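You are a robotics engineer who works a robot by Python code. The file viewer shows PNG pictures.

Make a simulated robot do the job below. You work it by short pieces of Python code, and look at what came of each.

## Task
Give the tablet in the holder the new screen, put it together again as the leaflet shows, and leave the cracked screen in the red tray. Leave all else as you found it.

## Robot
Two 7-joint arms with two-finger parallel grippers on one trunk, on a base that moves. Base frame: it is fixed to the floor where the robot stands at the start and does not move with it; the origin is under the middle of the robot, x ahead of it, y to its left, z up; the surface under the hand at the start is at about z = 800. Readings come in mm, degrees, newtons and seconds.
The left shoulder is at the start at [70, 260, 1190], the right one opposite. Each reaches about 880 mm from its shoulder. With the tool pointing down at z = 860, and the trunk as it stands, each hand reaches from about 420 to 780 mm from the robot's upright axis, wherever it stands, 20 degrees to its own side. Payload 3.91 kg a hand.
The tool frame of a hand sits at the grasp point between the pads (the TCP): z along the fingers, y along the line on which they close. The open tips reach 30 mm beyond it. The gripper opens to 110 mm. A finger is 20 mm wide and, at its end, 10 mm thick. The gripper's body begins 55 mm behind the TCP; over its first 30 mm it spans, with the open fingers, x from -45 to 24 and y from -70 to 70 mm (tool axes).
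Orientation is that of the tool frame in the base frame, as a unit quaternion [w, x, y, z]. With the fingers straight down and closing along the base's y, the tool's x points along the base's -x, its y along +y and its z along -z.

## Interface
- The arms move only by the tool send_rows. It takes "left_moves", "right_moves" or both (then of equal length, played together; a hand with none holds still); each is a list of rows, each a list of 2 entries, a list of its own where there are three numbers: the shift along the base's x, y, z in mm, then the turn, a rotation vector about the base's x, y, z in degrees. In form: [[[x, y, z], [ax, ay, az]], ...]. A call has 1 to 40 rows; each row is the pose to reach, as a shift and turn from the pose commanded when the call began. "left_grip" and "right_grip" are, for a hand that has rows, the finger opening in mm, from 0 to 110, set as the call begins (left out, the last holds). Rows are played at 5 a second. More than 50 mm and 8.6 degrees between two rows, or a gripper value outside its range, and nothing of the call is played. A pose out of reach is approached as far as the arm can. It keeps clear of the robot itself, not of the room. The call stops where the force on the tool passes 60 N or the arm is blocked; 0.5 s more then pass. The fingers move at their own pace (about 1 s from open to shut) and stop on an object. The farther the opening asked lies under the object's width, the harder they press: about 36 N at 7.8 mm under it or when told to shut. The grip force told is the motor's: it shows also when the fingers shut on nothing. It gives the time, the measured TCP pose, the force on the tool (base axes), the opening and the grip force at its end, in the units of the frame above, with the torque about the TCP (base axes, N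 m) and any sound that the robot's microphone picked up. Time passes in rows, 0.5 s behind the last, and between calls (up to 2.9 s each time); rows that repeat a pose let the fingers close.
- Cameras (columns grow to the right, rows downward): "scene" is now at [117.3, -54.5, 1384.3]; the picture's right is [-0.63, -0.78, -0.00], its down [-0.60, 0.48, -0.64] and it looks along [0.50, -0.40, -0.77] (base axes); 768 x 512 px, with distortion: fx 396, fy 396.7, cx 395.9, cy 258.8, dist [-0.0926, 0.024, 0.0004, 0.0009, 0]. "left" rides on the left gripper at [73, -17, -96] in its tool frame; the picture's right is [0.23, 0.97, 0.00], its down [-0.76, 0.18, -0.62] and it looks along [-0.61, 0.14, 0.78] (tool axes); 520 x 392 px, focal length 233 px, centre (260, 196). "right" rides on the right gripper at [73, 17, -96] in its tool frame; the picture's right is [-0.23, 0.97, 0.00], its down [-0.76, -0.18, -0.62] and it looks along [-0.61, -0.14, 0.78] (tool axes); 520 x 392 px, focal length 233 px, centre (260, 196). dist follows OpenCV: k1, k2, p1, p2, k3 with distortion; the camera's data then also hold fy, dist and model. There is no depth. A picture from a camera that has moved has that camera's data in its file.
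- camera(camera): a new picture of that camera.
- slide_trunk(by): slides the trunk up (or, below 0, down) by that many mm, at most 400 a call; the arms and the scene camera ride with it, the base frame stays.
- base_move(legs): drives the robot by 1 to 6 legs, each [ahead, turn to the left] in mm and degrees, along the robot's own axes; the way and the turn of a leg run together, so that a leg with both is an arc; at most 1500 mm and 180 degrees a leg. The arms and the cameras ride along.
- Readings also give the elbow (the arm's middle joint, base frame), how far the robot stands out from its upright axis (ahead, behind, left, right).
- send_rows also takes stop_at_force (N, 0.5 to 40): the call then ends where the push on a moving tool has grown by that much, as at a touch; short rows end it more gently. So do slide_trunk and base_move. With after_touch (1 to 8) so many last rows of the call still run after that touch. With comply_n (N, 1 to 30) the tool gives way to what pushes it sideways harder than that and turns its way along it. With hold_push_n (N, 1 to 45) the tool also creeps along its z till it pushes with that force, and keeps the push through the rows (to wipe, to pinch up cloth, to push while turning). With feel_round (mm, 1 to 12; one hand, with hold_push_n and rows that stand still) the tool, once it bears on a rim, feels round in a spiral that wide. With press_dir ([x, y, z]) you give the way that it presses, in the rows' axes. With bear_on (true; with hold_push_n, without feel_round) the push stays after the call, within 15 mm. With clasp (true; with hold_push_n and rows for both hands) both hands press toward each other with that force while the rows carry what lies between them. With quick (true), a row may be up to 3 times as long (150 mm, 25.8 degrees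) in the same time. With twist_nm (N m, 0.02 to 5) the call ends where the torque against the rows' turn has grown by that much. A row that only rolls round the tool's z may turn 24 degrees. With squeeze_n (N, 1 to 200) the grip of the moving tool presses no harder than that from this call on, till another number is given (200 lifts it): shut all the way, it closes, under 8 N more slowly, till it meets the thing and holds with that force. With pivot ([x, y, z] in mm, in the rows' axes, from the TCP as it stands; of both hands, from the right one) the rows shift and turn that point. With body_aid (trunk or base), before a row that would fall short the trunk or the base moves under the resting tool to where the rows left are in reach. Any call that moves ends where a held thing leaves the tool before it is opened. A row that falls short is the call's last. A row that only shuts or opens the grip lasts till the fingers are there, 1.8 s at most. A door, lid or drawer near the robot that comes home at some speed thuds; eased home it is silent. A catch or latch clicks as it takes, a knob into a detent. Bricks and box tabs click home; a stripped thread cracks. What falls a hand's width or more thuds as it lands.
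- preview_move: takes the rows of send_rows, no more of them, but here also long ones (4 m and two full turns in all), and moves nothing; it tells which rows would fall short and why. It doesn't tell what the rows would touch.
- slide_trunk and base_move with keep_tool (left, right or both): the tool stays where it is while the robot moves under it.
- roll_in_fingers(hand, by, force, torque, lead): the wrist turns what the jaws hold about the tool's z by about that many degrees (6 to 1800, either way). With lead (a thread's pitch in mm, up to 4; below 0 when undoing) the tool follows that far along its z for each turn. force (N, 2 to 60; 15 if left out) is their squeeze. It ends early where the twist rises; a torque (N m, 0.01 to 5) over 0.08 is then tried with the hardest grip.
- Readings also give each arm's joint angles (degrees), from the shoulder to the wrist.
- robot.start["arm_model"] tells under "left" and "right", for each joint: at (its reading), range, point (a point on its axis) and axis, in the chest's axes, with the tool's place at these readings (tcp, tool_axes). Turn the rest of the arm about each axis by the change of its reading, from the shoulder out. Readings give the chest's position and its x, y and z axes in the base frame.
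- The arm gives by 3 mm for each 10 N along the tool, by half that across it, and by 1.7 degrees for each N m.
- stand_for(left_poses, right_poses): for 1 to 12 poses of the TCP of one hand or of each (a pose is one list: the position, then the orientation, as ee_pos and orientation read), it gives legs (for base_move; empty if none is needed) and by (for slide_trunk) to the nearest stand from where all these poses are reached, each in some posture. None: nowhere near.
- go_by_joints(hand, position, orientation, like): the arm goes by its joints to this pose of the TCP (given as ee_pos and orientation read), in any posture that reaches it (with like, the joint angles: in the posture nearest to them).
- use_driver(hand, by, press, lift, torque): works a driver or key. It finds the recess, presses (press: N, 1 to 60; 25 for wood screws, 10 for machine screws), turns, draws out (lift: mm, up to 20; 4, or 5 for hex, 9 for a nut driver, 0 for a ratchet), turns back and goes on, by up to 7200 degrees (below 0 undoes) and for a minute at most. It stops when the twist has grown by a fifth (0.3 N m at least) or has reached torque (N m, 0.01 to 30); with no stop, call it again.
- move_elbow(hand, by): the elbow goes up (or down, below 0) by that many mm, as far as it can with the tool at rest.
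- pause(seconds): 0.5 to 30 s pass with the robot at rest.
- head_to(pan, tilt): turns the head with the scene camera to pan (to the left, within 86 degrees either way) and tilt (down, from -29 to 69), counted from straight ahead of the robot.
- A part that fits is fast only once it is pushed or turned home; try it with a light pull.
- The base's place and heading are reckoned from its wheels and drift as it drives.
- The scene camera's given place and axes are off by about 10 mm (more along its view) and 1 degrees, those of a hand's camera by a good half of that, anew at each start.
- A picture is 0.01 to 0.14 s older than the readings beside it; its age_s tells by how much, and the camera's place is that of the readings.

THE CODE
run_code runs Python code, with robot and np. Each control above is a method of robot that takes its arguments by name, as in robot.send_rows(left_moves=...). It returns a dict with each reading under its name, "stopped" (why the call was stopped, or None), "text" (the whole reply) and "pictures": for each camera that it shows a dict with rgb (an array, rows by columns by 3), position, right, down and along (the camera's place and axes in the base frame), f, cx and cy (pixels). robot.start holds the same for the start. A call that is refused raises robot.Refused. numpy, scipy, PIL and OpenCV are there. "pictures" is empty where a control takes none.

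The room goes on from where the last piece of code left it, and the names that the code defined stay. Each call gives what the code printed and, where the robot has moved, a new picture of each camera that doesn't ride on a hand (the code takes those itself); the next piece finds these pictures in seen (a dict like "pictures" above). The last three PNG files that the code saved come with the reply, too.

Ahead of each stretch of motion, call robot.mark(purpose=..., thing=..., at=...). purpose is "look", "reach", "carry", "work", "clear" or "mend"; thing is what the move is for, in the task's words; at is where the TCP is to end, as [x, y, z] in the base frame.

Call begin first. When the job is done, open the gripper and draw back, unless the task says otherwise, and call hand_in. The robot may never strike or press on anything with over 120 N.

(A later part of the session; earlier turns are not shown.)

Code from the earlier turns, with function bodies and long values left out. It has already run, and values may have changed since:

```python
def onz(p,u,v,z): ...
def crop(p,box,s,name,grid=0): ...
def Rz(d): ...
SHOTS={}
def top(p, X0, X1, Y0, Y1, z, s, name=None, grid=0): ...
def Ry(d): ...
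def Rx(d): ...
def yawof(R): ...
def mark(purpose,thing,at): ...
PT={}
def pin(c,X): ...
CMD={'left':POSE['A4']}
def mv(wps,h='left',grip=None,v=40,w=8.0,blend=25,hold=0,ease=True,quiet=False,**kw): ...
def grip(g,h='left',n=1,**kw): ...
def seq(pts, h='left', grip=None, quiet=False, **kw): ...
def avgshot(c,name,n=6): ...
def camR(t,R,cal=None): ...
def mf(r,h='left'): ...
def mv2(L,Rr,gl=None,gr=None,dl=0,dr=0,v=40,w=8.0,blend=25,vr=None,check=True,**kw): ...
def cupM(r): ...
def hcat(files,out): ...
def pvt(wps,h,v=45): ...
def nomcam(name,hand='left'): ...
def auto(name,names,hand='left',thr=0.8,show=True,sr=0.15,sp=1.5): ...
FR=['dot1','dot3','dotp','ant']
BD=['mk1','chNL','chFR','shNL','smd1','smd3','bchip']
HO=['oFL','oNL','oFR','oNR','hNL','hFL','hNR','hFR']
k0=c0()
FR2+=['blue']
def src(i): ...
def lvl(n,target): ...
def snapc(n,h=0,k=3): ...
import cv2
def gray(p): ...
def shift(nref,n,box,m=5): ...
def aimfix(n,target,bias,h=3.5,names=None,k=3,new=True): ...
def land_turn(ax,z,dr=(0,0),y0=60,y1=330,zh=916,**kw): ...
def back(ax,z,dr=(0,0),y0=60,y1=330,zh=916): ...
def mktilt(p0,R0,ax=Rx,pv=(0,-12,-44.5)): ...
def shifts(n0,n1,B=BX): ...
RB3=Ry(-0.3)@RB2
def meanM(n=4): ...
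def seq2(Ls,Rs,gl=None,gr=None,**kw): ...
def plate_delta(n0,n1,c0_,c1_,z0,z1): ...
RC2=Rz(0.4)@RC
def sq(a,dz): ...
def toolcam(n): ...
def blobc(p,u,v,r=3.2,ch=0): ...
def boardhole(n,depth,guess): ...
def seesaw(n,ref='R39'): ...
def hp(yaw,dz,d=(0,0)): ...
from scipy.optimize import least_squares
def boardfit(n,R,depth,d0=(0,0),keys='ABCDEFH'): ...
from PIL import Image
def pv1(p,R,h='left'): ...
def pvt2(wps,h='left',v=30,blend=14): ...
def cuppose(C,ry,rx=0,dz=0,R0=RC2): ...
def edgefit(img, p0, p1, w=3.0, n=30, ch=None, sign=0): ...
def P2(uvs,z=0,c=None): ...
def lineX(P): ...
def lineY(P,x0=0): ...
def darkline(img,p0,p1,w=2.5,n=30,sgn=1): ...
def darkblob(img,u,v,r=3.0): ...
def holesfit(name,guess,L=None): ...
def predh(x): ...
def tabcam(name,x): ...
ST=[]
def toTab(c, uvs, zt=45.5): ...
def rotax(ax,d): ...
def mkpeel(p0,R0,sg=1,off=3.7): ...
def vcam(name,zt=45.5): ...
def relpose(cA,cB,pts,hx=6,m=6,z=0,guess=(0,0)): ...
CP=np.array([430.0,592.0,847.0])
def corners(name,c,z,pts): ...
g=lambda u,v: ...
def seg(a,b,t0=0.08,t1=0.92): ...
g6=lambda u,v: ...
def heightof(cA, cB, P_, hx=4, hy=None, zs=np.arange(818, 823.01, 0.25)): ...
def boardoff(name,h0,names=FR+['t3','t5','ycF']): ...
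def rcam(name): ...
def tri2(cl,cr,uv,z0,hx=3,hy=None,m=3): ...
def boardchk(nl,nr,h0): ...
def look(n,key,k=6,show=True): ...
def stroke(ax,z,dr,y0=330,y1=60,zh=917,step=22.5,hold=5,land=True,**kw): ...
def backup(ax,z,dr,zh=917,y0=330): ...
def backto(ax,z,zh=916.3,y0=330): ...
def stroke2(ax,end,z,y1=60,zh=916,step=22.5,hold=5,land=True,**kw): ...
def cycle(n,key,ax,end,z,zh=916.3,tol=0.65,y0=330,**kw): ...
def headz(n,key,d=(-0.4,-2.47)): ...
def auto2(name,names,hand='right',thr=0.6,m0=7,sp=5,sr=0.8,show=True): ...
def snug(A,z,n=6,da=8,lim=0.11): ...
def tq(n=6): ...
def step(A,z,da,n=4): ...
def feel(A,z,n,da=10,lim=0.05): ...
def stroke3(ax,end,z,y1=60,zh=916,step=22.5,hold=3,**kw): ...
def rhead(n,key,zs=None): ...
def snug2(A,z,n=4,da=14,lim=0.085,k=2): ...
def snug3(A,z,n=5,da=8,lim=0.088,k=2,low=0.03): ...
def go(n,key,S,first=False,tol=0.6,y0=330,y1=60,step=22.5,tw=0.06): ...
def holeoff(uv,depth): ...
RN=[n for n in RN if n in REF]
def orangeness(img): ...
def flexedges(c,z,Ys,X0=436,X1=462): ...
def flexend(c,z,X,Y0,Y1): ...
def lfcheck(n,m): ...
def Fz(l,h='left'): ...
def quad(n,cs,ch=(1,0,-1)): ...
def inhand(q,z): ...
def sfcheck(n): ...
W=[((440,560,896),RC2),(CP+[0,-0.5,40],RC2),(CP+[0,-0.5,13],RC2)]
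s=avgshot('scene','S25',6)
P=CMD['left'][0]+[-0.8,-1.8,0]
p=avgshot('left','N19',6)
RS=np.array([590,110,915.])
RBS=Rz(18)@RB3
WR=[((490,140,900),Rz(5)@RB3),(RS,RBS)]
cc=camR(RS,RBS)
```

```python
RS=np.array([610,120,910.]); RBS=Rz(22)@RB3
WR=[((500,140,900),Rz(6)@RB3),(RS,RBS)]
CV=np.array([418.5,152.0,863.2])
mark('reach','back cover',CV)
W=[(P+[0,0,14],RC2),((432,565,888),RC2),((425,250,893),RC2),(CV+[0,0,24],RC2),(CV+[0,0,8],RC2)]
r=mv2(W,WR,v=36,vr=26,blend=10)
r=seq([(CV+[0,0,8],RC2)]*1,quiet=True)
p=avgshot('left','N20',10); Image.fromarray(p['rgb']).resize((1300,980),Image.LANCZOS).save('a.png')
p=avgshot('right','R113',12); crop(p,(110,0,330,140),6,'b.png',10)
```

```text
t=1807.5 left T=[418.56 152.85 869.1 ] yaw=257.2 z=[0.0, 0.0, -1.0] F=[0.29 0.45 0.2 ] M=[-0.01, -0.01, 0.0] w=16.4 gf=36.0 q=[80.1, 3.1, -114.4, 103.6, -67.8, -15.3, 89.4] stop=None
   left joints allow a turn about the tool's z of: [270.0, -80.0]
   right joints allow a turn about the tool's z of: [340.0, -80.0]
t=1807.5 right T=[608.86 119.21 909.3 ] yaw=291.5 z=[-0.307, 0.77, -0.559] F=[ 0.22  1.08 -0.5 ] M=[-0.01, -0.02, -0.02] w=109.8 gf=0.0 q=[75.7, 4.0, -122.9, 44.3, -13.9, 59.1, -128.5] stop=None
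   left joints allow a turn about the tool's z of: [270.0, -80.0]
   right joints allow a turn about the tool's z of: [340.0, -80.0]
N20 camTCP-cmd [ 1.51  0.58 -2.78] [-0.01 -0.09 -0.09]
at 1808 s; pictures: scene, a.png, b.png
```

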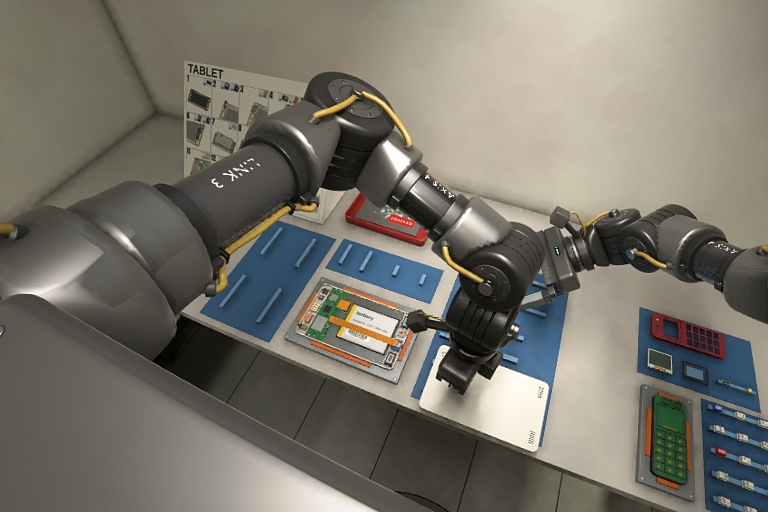

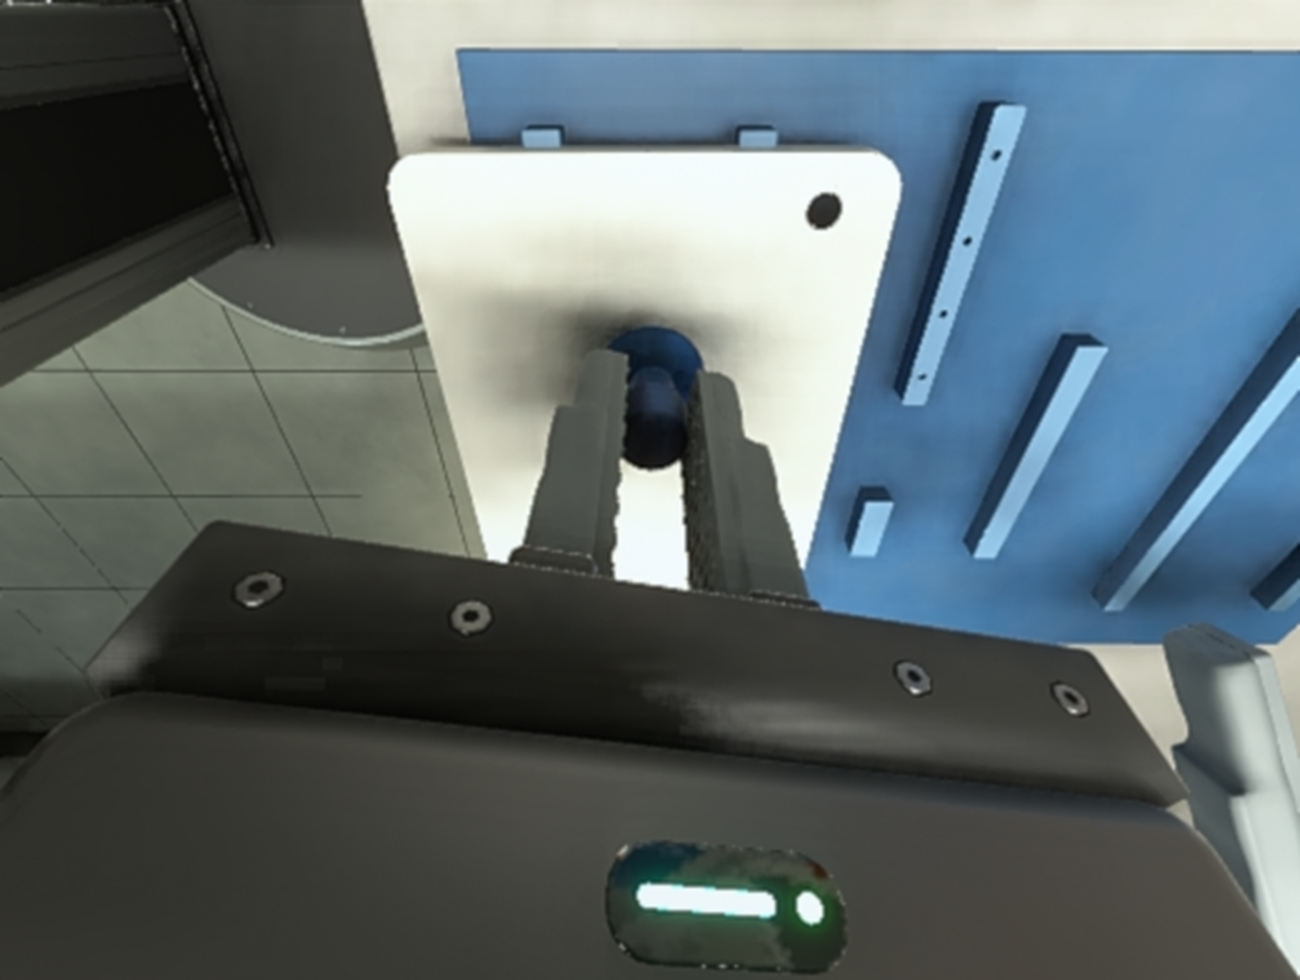

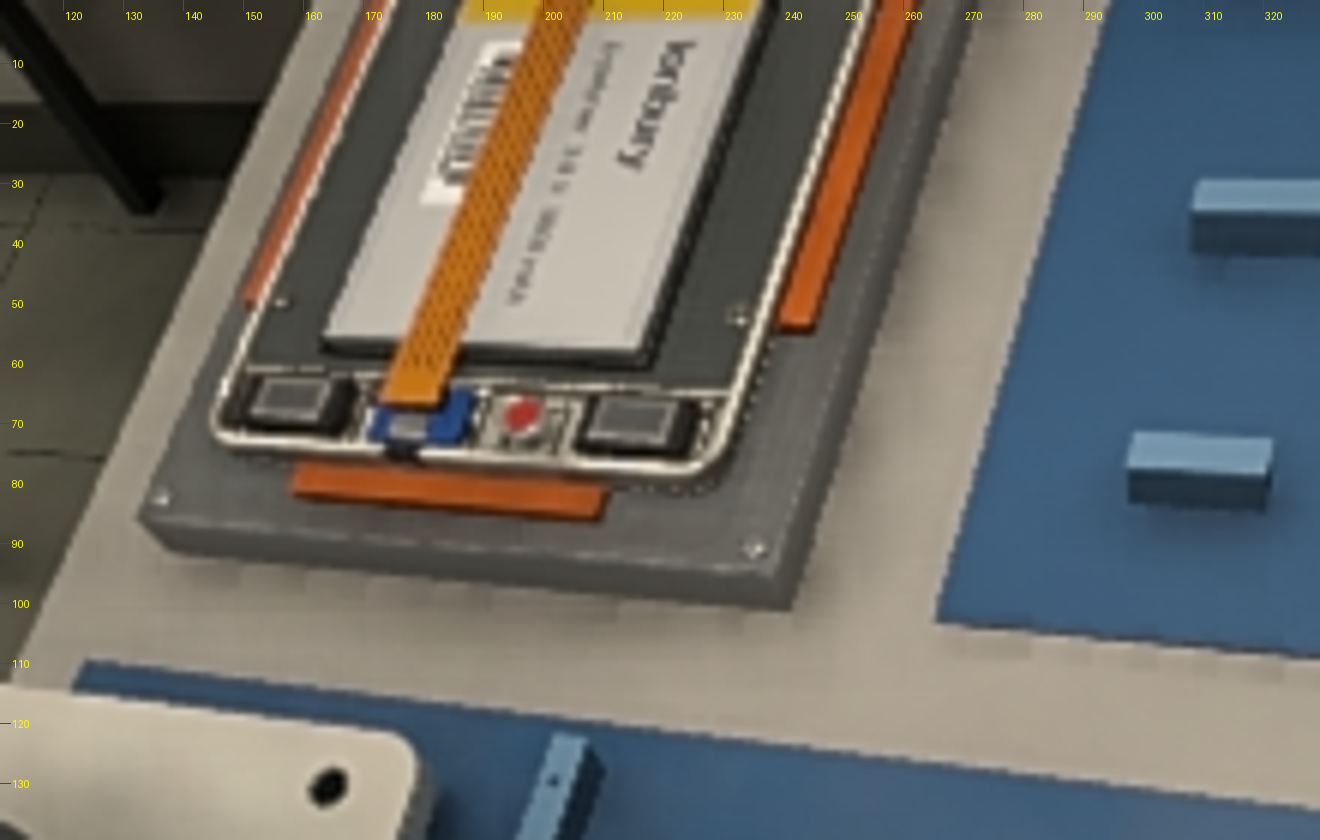

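```python
def covedges(n,near=((158.5,88),(193,220)),far=((357.5,88),(323,224)),left=((172,60.6),(343,60.3)),w=3.0,lw=2.0):
    im=SHOTS[n]['rgb']
    En=edgefit(im,*near,w=w,n=40); Ef=edgefit(im,*far,w=w,n=40); El=edgefit(im,*left,w=lw,n=40,sign=1)
    return En,Ef,El
def covfit(E,W=123.5,z0=50,proll=0.3,ppitch=2.0,zfix=None):
    En,Ef,El=E
    def model(x):
        R=Rz(x[3])@Rx(x[4])@Ry(x[5]); return R,np.array(x[:3])
    def loc(x,P):
        R,t=model(x); out=[]
        o=k0['position']
        for u,v in P:
            d=onz(k0,u,v,50.)-o; ol=R.T@(o-t); dl=R.T@d; out.append(ol-dl*ol[2]/dl[2])
        return np.array(out)
    def res(x):
        a=loc(x,En)[:,1]+W/2; b=loc(x,Ef)[:,1]-W/2; c_=loc(x,El)[:,0]
        return np.r_[a,b,c_,0.3*x[4]/proll,0.3*x[5]/ppitch,0 if zfix is None else (x[2]-zfix)*3]
    s=least_squares(res,[52,-12,z0,-12.4,0,0],loss='soft_l1',f_scale=0.15); R,t=model(s.x)
    return s.x,R,t,np.std(s.fun)
E=covedges('N20'); x,Rc_,tc_,sd=covfit(E); print(x,sd)
c=nomcam('N20'); print('left-edge middle',c['tcp']+c['R']@tc_,'right-edge middle',c['tcp']+c['R']@(tc_+Rc_@[-203.5,0,0]))
im=SHOTS['N20']['rgb'].copy(); o=cv2.resize(im[40:240,140:380],None,fx=6,fy=6,interpolation=cv2.INTER_CUBIC)
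for e in E:
    for u,v in e: cv2.circle(o,(int((u-140+.5)*6),int((v-40+.5)*6)),2,(255,0,0),-1)
Image.fromarray(o).save('a.png')
E2=covedges('B25',near=((171,136),(192,220)),far=((354.5,136),(328,234)),left=((185,117.2),(340,117.2))); print(covfit(E2,z0=45)[0])
print([ (k,SHOTS[k]['cmd'][0]) for k in ('B21','B22','B23','B24','B25')])
```

```text
[ 50.46 -13.61  50.26 -12.58  -0.05   1.88] 0.05952076590608907
left-edge middle [416.23 204.22 820.94] right-edge middle [416.17   0.83 814.28]
[ 21.58  -4.03  42.61 -12.44   0.05   1.64]
[('B21', array([458.6, 448.5, 865. ])), ('B22', array([458.6, 448.4, 868.6])), ('B23', array([458.6, 446.6, 872.6])), ('B24', array([417.3, 186. , 885. ])), ('B25', array([417. , 186. , 862.2]))]
at 1808 s; pictures: a.png
```

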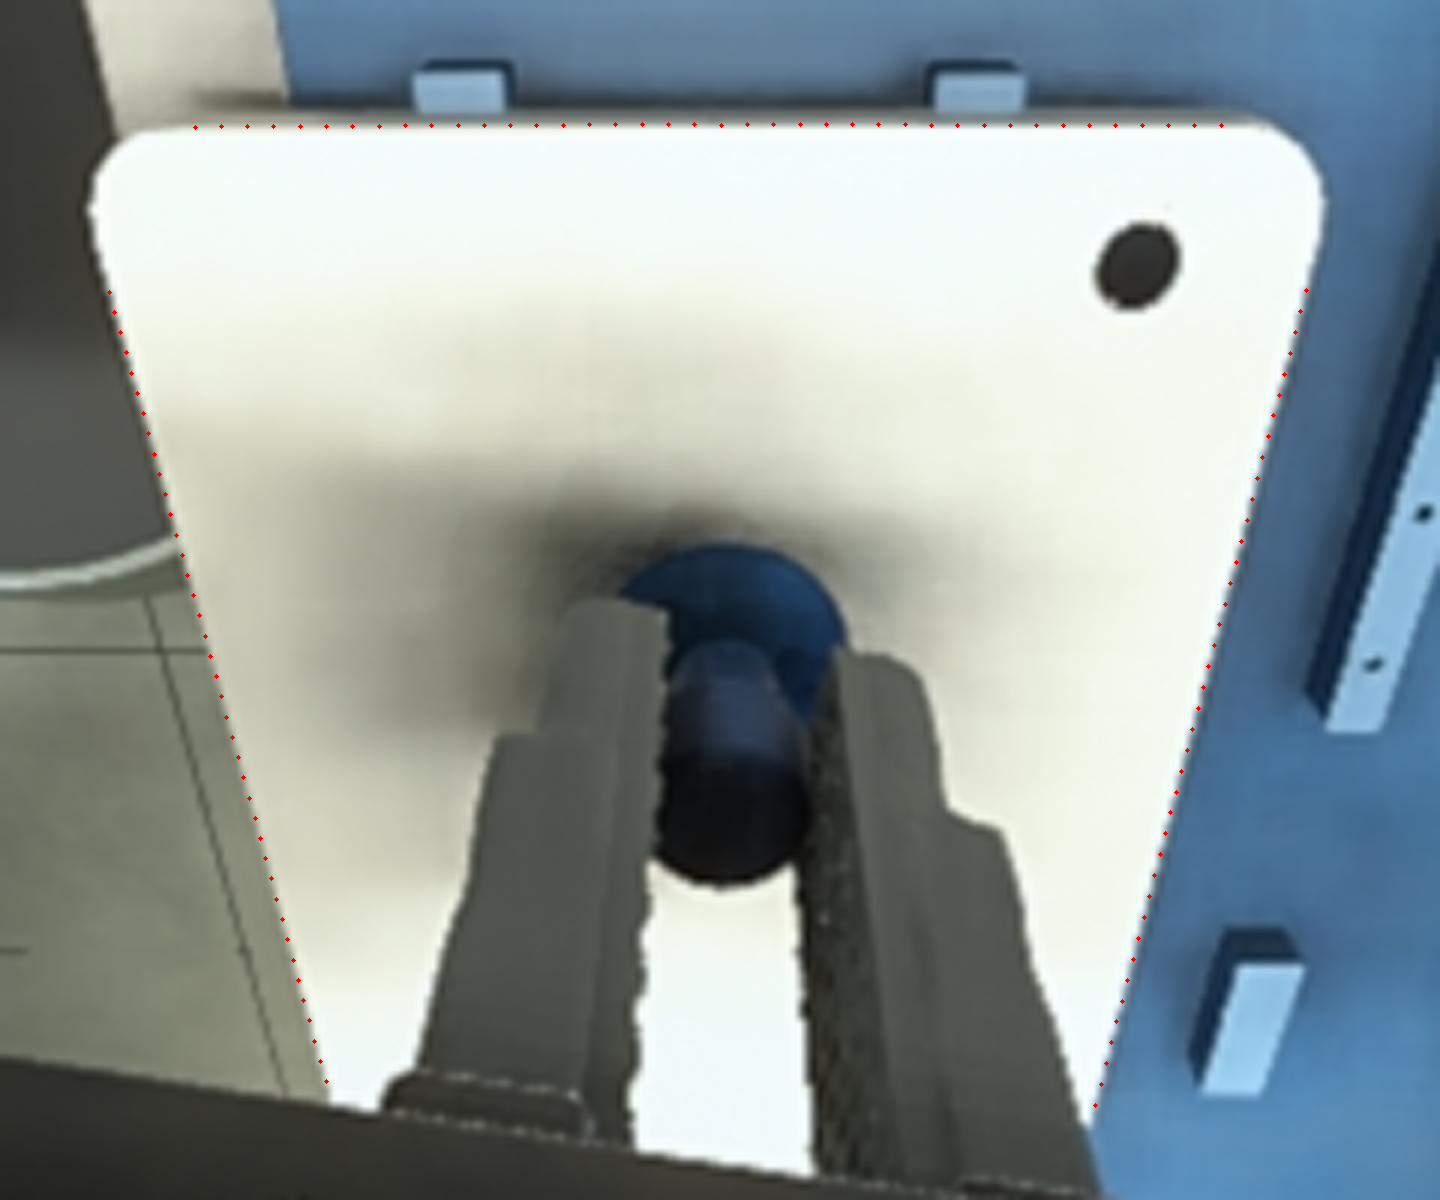

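```python
for n in ('B21','B24'):
    E2=covedges(n,near=((172,136),(193,220)),far=((354.5,136),(328,234)),left=((185,116.6),(340,116.6)),w=3.5,lw=2.5); xx=covfit(E2,z0=45); print(n,xx[0],xx[3])
    if n=='B21': E21=E2; f21=xx
print(HO,{k:PT[k] for k in HO}); print(ST,{k:PT[k] for k in ST})
c21L=auto('B21',HO,thr=0.7,sp=2.5,sr=0.25)
x,Rc_,tc_,sd=f21; print('fitted left-edge middle',c21L['tcp']+c21L['R']@tc_,'right',c21L['tcp']+c21L['R']@(tc_+Rc_@[-203.5,0,0]))
Image.fromarray(SHOTS['B21']['rgb']).resize((1300,980),Image.LANCZOS).save('a.png')
# tablet against holder now
a=auto('N17',HO,thr=0.7,sp=2.5,sr=0.25); b=auto('N17',FR+FR2+BD,thr=0.7,sp=2.5,sr=0.25,show=False)
for P_ in ((458.5,467.5,818),(458.5,400,818)):
    uv=pin(b,np.array(P_)); print(P_,'in holder frame',onz(a,*uv,818.))
```

```text
B21 [ 21.42  -4.14  43.17 -12.4    0.19  -0.57] 0.21383657377302326
B24 [ 21.8   -4.87  42.68 -12.38  -1.51   0.87] 0.42473595541718495
['oFL', 'oNL', 'oFR', 'oNR', 'hNL', 'hFL', 'hNR', 'hFR'] {'oFL': array([526.6 , 426.98, 813.43]), 'oNL': array([390.48, 427.78, 813.54]), 'oFR': array([525.87, 306.91, 813.61]), 'oNR': array([389.48, 307.52, 813.42]), 'hNL': array([388.7 , 477.84, 811.49]), 'hFL': array([528.77, 477.1 , 811.42]), 'hNR': array([387.6 , 257.86, 811.46]), 'hFR': array([527.5 , 257.  , 811.46])}
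['sNL', 'sFL', 'sNR', 'sFR'] {'sNL': array([390.74, 428.24, 813.5 ]), 'sFL': array([526.69, 428.4 , 813.5 ]), 'sNR': array([389.75, 307.62, 813.5 ]), 'sFR': array([527.06, 308.04, 813.5 ])}
B21 true-cmd [-0.04 -0.91  0.19  0.16  0.14  0.13] res px {'oFL': [-0.5, -0.1], 'oNL': [0.2, 0.1], 'hNL': [-0.1, 0.0], 'hFL': [0.3, 0.0]}
fitted left-edge middle [459.19 469.52 822.07] right [457.52 266.03 823.55]
N17 true-cmd [ 0.25  0.31 -2.33  0.08  0.09  0.11] res px {'oFL': [-0.1, -0.3], 'oNL': [0.0, 0.0], 'hNL': [-0.1, 0.0], 'hFL': [0.1, 0.1]}
(458.5, 467.5, 818) in holder frame [458.23 467.59 818.  ]
(458.5, 400, 818) in holder frame [458.08 400.25 818.  ]
at 1808 s; pictures: a.png
```

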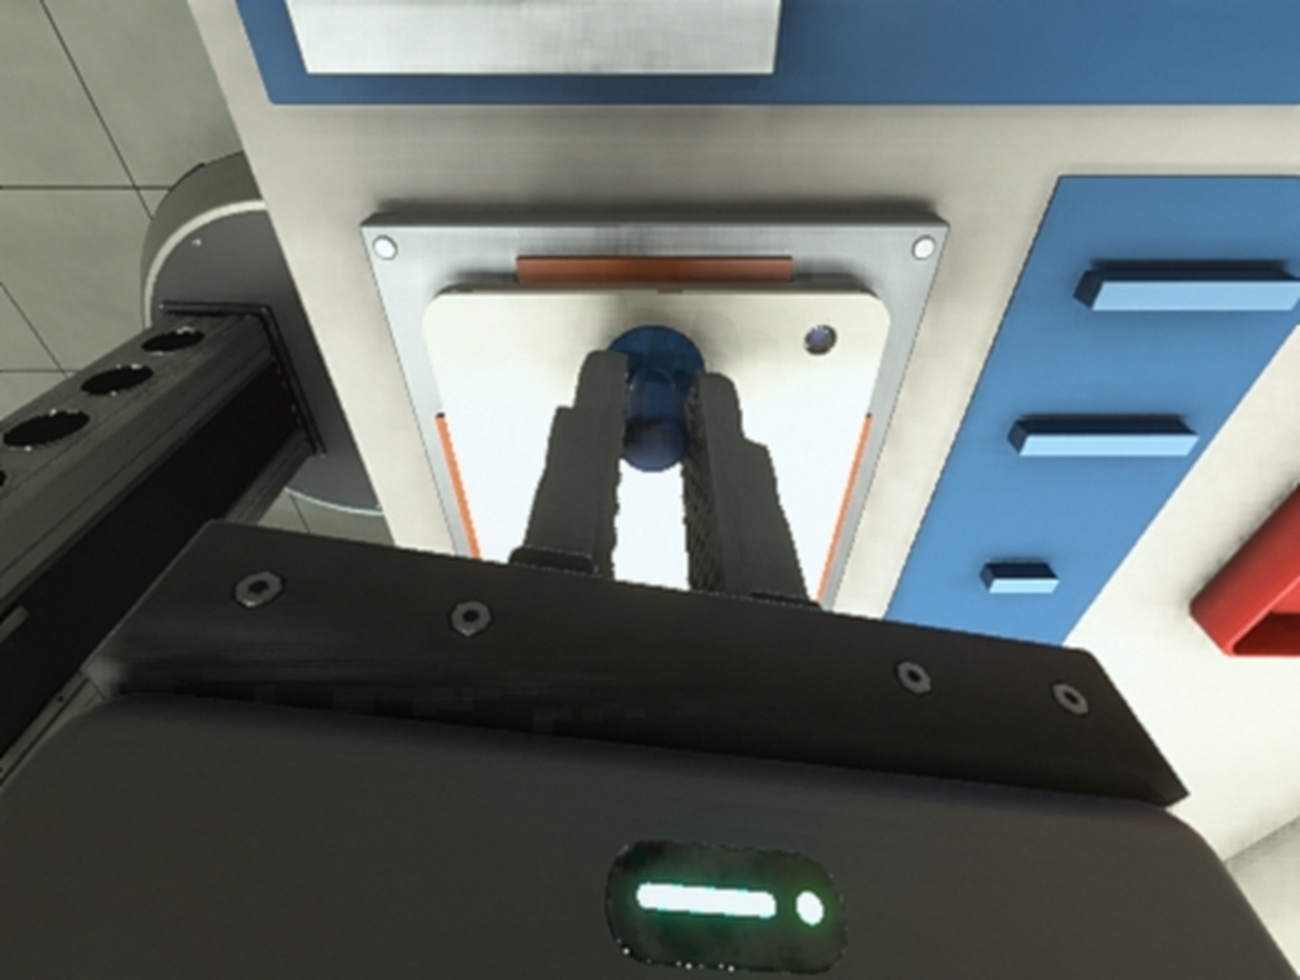

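```python
RT_=Rx(1.8)@RC2
def cup_at(b,R): return (np.array(b,float)-R@np.array([0,0,46.3]),R)   # b: commanded place of the cup's rim
B0=np.array([416.5,152.0,816.3])
mark('work','suction cup',cup_at(B0,RT_)[0])
r=seq([cup_at(B0+[0.8,0,5],Rx(1.0)@RC2),cup_at(B0+[0,0,2],RT_),cup_at(B0+[0,0,0],RT_),cup_at(B0+[0,0,-1.5],RT_),cup_at(B0+[0,0,-2.2],RT_)]+[cup_at(B0+[0,0,-2.2],RT_)]*3,quiet=True); F=mf(r); print(F,cupM(r),r.get('heard'))
dz=-2.2
if F[2]<6:
    dz-=(7.5-F[2])/2.6; r=seq([cup_at(B0+[0,0,dz],RT_)]*4,quiet=True); F=mf(r); print(dz,F,cupM(r),r.get('heard'))
p=avgshot('left','N21',8); E=covedges('N21',near=((155,88),(190,220)),far=((361,88),(325,224)),left=((172,59),(343,59)),w=6,lw=5)
Image.fromarray(p['rgb']).resize((1300,980),Image.LANCZOS).save('a.png')
```

```text
[-0.41  0.99  6.6 ] [-0.07 -0.03 -0.  ] None
N21 camTCP-cmd [ 1.88 -0.05  1.28] [ 0.1   0.05 -0.11]
at 1810 s; pictures: scene, a.png
```

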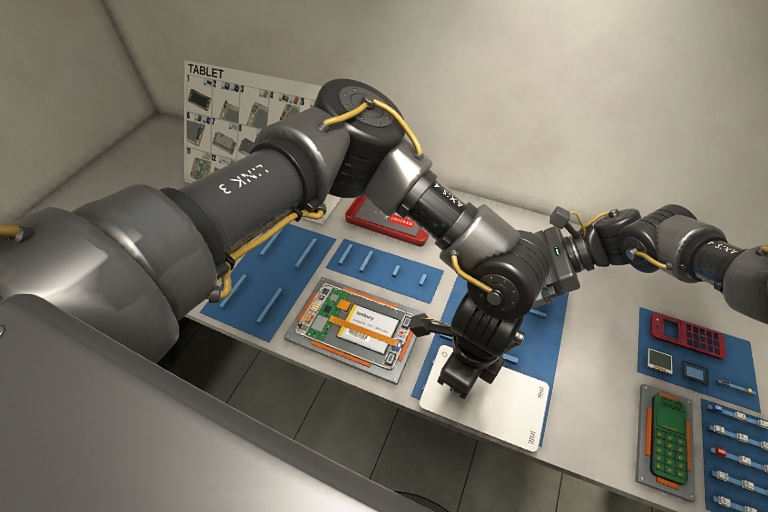

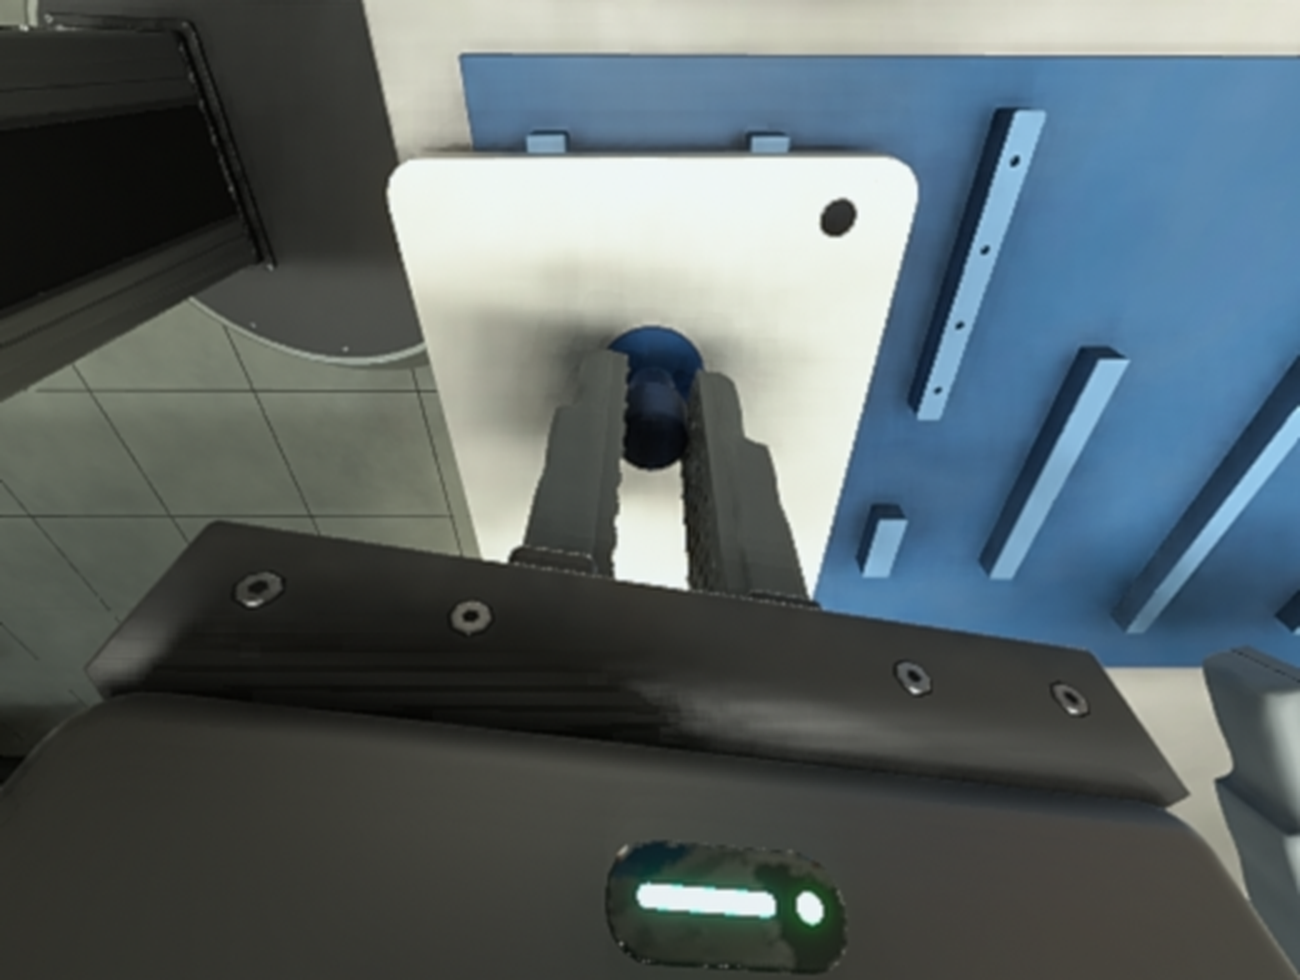

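```python
mark('carry','back cover',(458.5,417,868))
r=seq([cup_at(B0+[0,0,z],Rx(a)@RC2) for z,a in ((0,1.8),(3,1.7),(8,1.2),(14,0.5),(19,0),(20,0),(20,0),(20,0))],quiet=True); print(mf(r),cupM(r),r.get('heard'))
p=avgshot('left','N22',10)
CE=dict(near=((158.5,88),(192,220)),far=((365,88),(329,232)),left=((172,62.5),(348,62.5)))
E=covedges('N22',**CE,w=3.5,lw=2.5); fit22=covfit(E,z0=45); print(fit22[0],fit22[3])
E=covedges('N21',**CE,w=3.5,lw=2.5); f=covfit(E,z0=45); print(f[0],f[3])
Image.fromarray(p['rgb']).resize((1300,980),Image.LANCZOS).save('a.png')
```

```text
[ 0.09  0.3  -0.44] [ 0.01 -0.04 -0.01] None
N22 camTCP-cmd [ 0.65  0.29 -0.42] [ 0.17  0.1  -0.  ]
[ 51.72 -11.95  44.13 -12.6   -0.11   0.55] 0.24171563145949865
[ 50.78 -11.75  44.58 -12.63   0.01  -0.06] 0.04314462768501724
at 1811 s; pictures: scene, a.png
```

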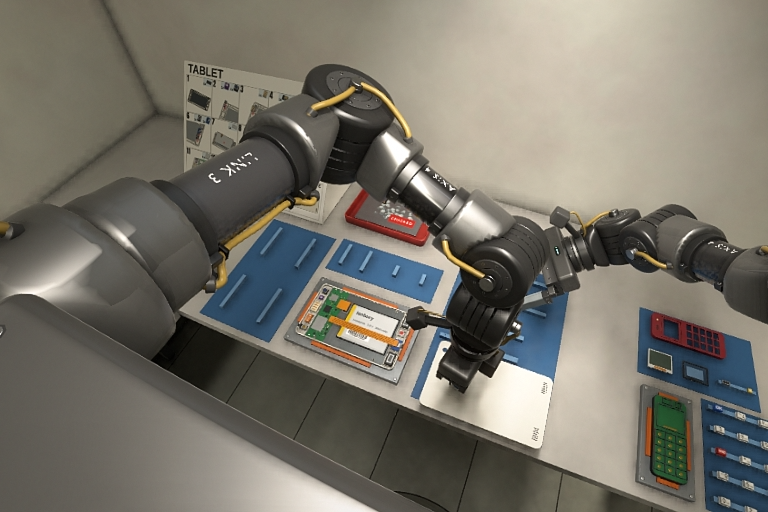

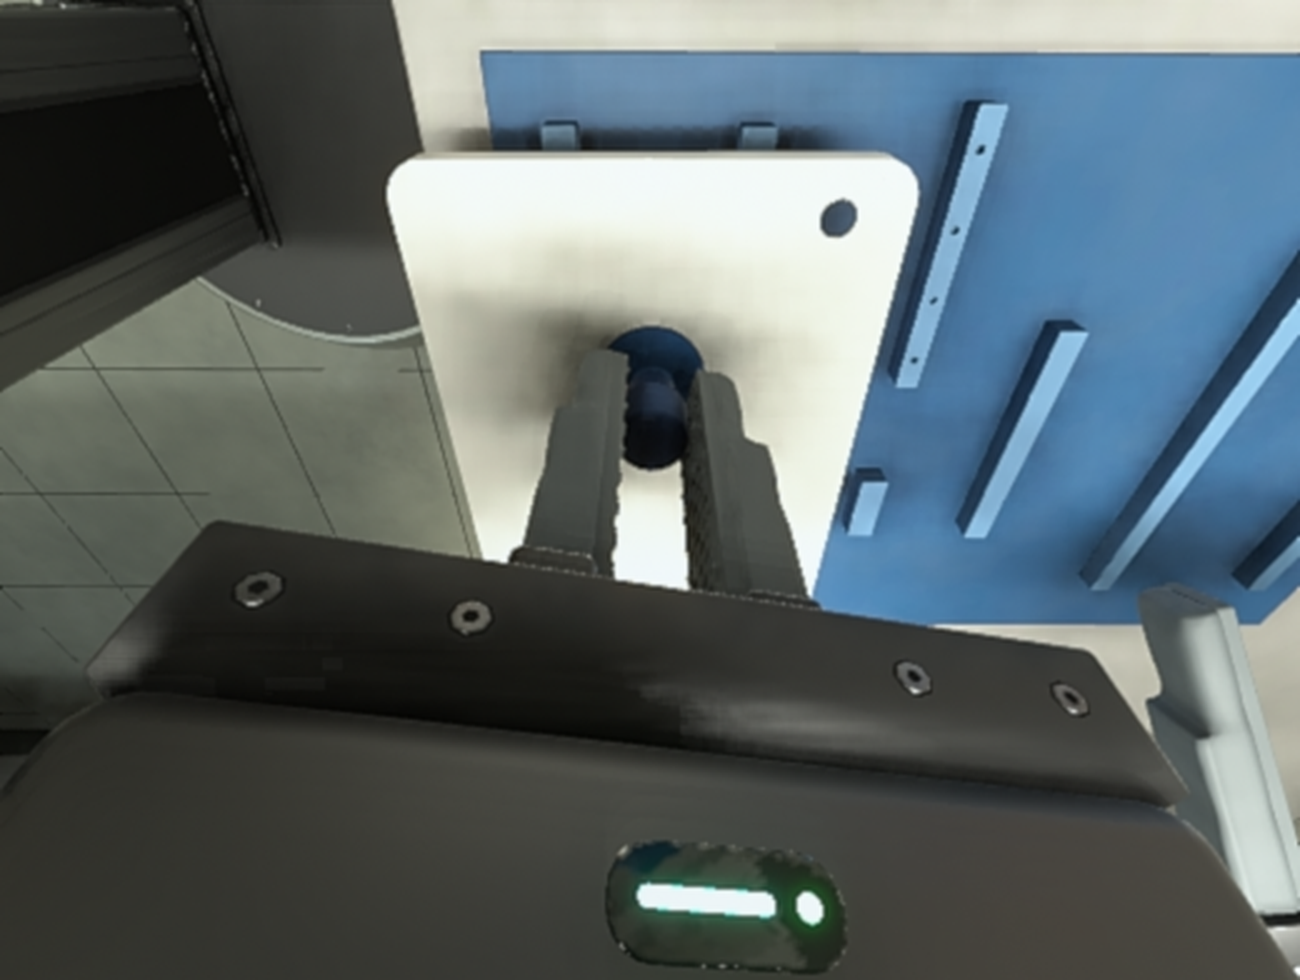

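```python
a=auto2('R112',['hNR','hFR','oNR','oFR','sNR','sFR'],m0=5,sp=3,sr=0.5); b=auto2('R112',RN,m0=5,sp=3,sr=0.5)
for P_ in ((458.1,267.5,818),(458.3,320,818)):
    uv=pin(b,np.array(P_)); print(P_,'in holder frame',onz(a,*uv,818.))
# frame outline directly, in the holder's frame
aN=auto('N17',HO,thr=0.7,sp=2.5,sr=0.25,show=False)
def prof(c,axis,fix,lo,hi,z=818.3,half=6):
    t=top(c,lo,hi,fix-half,fix+half,z,10) if axis=='X' else top(c,fix-half,fix+half,lo,hi,z,10)
    g=t.astype(float).mean(2); g=g.mean(1) if axis=='X' else g.mean(0); s=hi-np.arange(len(g))/10
    g=cv2.GaussianBlur(g[None],(0,0),3)[0]; i=g.argmax(); m=(abs(np.arange(len(g))-i)<14)&(g>g[i]-0.35*(g[i]-g.min())); w=g[m]-g[m].min(); return round(float((s[m]*w).sum()/w.sum()),2)
for Y in (420,400,380): 
    n_,f_=prof(aN,'X',Y,396.5,403.5),prof(aN,'X',Y,513.5,520.5); print('N17 wall tops at Y',Y,n_,f_,(n_+f_)/2)
print('left wall',[prof(aN,'Y',X,463.5,469.5) for X in (440,460,480)])
for Y in (370,340,315): 
    n_,f_=prof(a,'X',Y,396.5,403.5),prof(a,'X',Y,513.5,520.5); print('R112 wall tops at Y',Y,n_,f_,(n_+f_)/2)
print('right wall',[prof(a,'Y',X,265.5,271.5) for X in (430,470,485)])
top(aN,392,526,370,480,818.3,7,'t1.png',10); top(a,392,526,255,365,818.3,7,'t2.png',10); hcat(['t1.png','t2.png'],'a.png')
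```

```text
R112 true-cmd [-1.48 -2.44 -1.76  0.98 -0.17 -0.04] res px {'hNR': [0.1, 0.1], 'hFR': [0.0, 0.5], 'oNR': [0.0, -0.1], 'oFR': [-0.4, 0.1], 'sFR': [0.2, -0.8]}
R112 true-cmd [ 0.14  0.18  0.41 -0.6   0.06  0.19] res px {'spF': [-0.4, -0.1], 'spN': [-0.3, -0.6], 'red': [0.1, 0.3], 'qrimF': [-0.2, -0.6], 'qspN': [0.1, 0.7], 'qspF': [0.3, -0.0], 't1': [0.0, 0.2], 't2': [0.0, 0.0], 't3': [0.2, 0.1], 't4': [-0.1, -0.2], 't5': [-0.1, -0.0], 't6': [0.4, 0.2]}
(458.1, 267.5, 818) in holder frame [457.05 267.52 818.  ]
(458.3, 320, 818) in holder frame [457.29 322.12 818.  ]
N17 wall tops at Y 420 399.61 517.38 458.495
N17 wall tops at Y 400 399.5 516.99 458.245
N17 wall tops at Y 380 399.39 520.09 459.74
left wall [467.32, 467.15, 466.89]
R112 wall tops at Y 370 398.14 517.75 457.945
R112 wall tops at Y 340 398.16 517.62 457.89
R112 wall tops at Y 315 398.19 517.37 457.78
right wall [268.51, 268.36, 268.3]
at 1811 s; pictures: a.png
```

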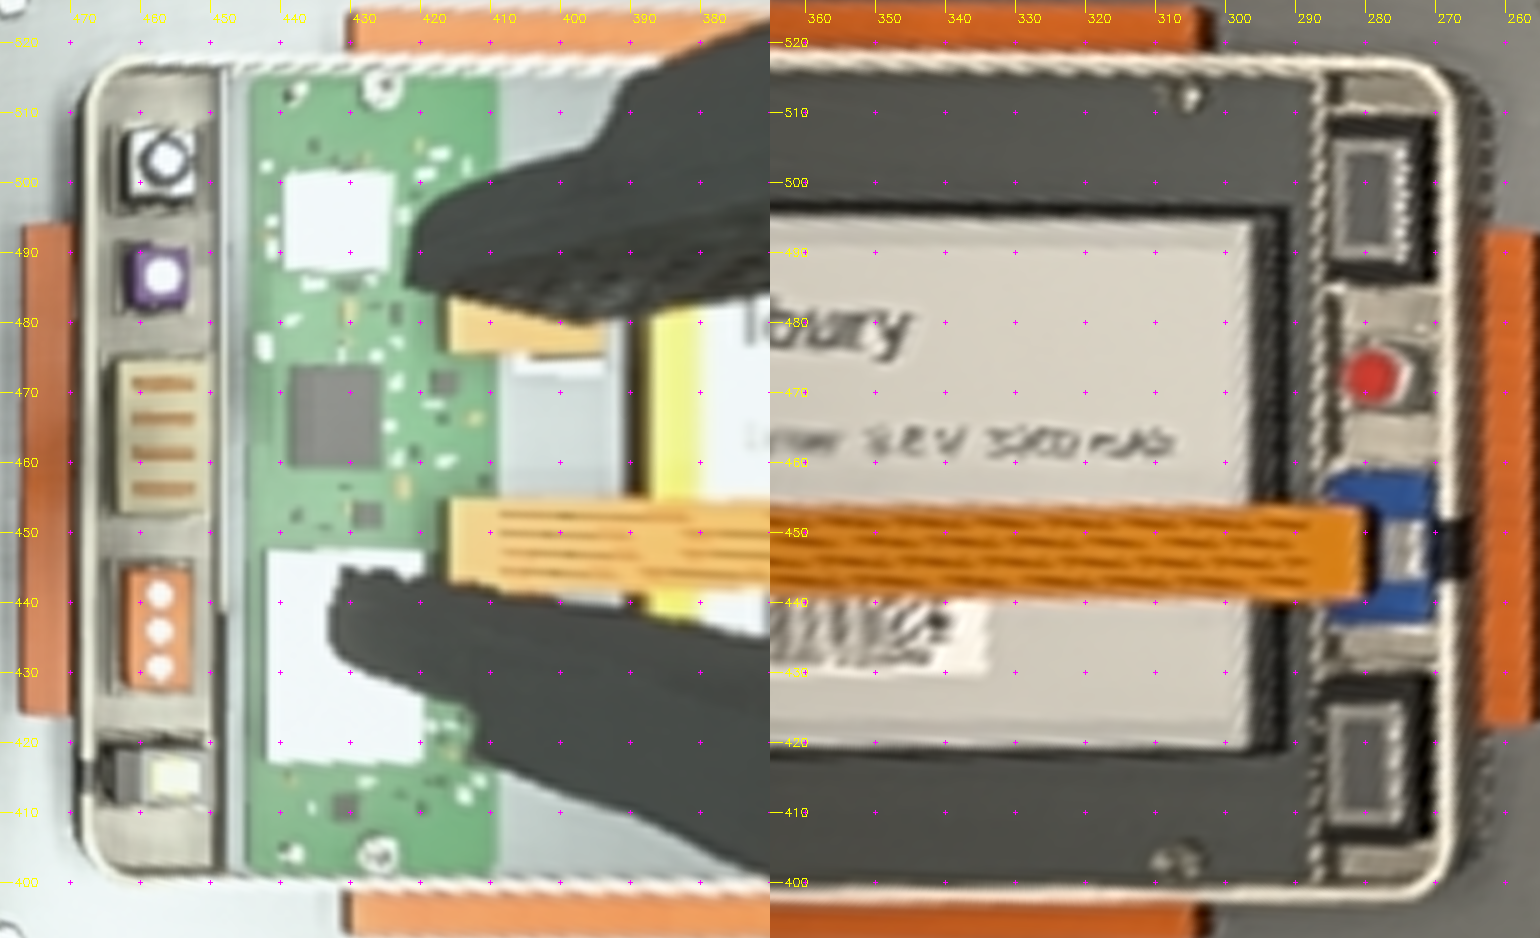

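```python
PL=np.array([458.75,469.5,821.7]); sl=0.0058
xw=np.array([sl,1,0]); xw/=np.linalg.norm(xw); zw=np.array([0,0,-1.]); RW=np.array([xw,np.cross(zw,xw),zw]).T
tcv=np.array([50.85,-11.78,44.2]); Rcv=Rz(-12.62)@Ry(0.5)
RH=RW@Rcv.T; TH=PL-RH@tcv; print(TH,yawof(RH),RH[:,2])
bias=np.array([0.6,0.6,-1.0]); H0=TH-bias
W=[((418,160,892),RC2),((440,300,897),RH),(H0+[0,-3,26],RH),(H0+[0,0,17],RH),(H0+[0,0,9],RH)]
print(pvt2(W))
r=mv(W,v=28,blend=10,hold=3); print(mf(r),r.get('heard'))
p=avgshot('left','N23',10); Image.fromarray(p['rgb']).resize((1300,980),Image.LANCZOS).save('a.png')
p=avgshot('right','R114',12); crop(p,(110,0,330,140),6,'b.png',10)
```

```text
[458.84 417.69 866.35] 257.0472230490895 [-0.   -0.01 -1.  ]
10 every row is in reach
t=1814.1 left T=[460.   417.36 876.8 ] yaw=256.9 z=[0.003, -0.007, -1.0] F=[ 0.73  0.06 -1.1 ] M=[0.04, -0.03, 0.0] w=16.4 gf=35.6 q=[83.7, 43.9, -119.3, 112.1, -59.5, -16.2, 54.2] stop=None
   left joints allow a turn about the tool's z of: [230.0, -120.0]
   meas-cmd [1.76 0.26 0.45] [ 0.12 -0.16 -0.18]
[ 0.25  0.05 -0.75] None
N23 camTCP-cmd [ 2.8   0.71 -2.47] [ 0.13 -0.16 -0.17]
at 1814 s; pictures: scene, a.png, b.png
```

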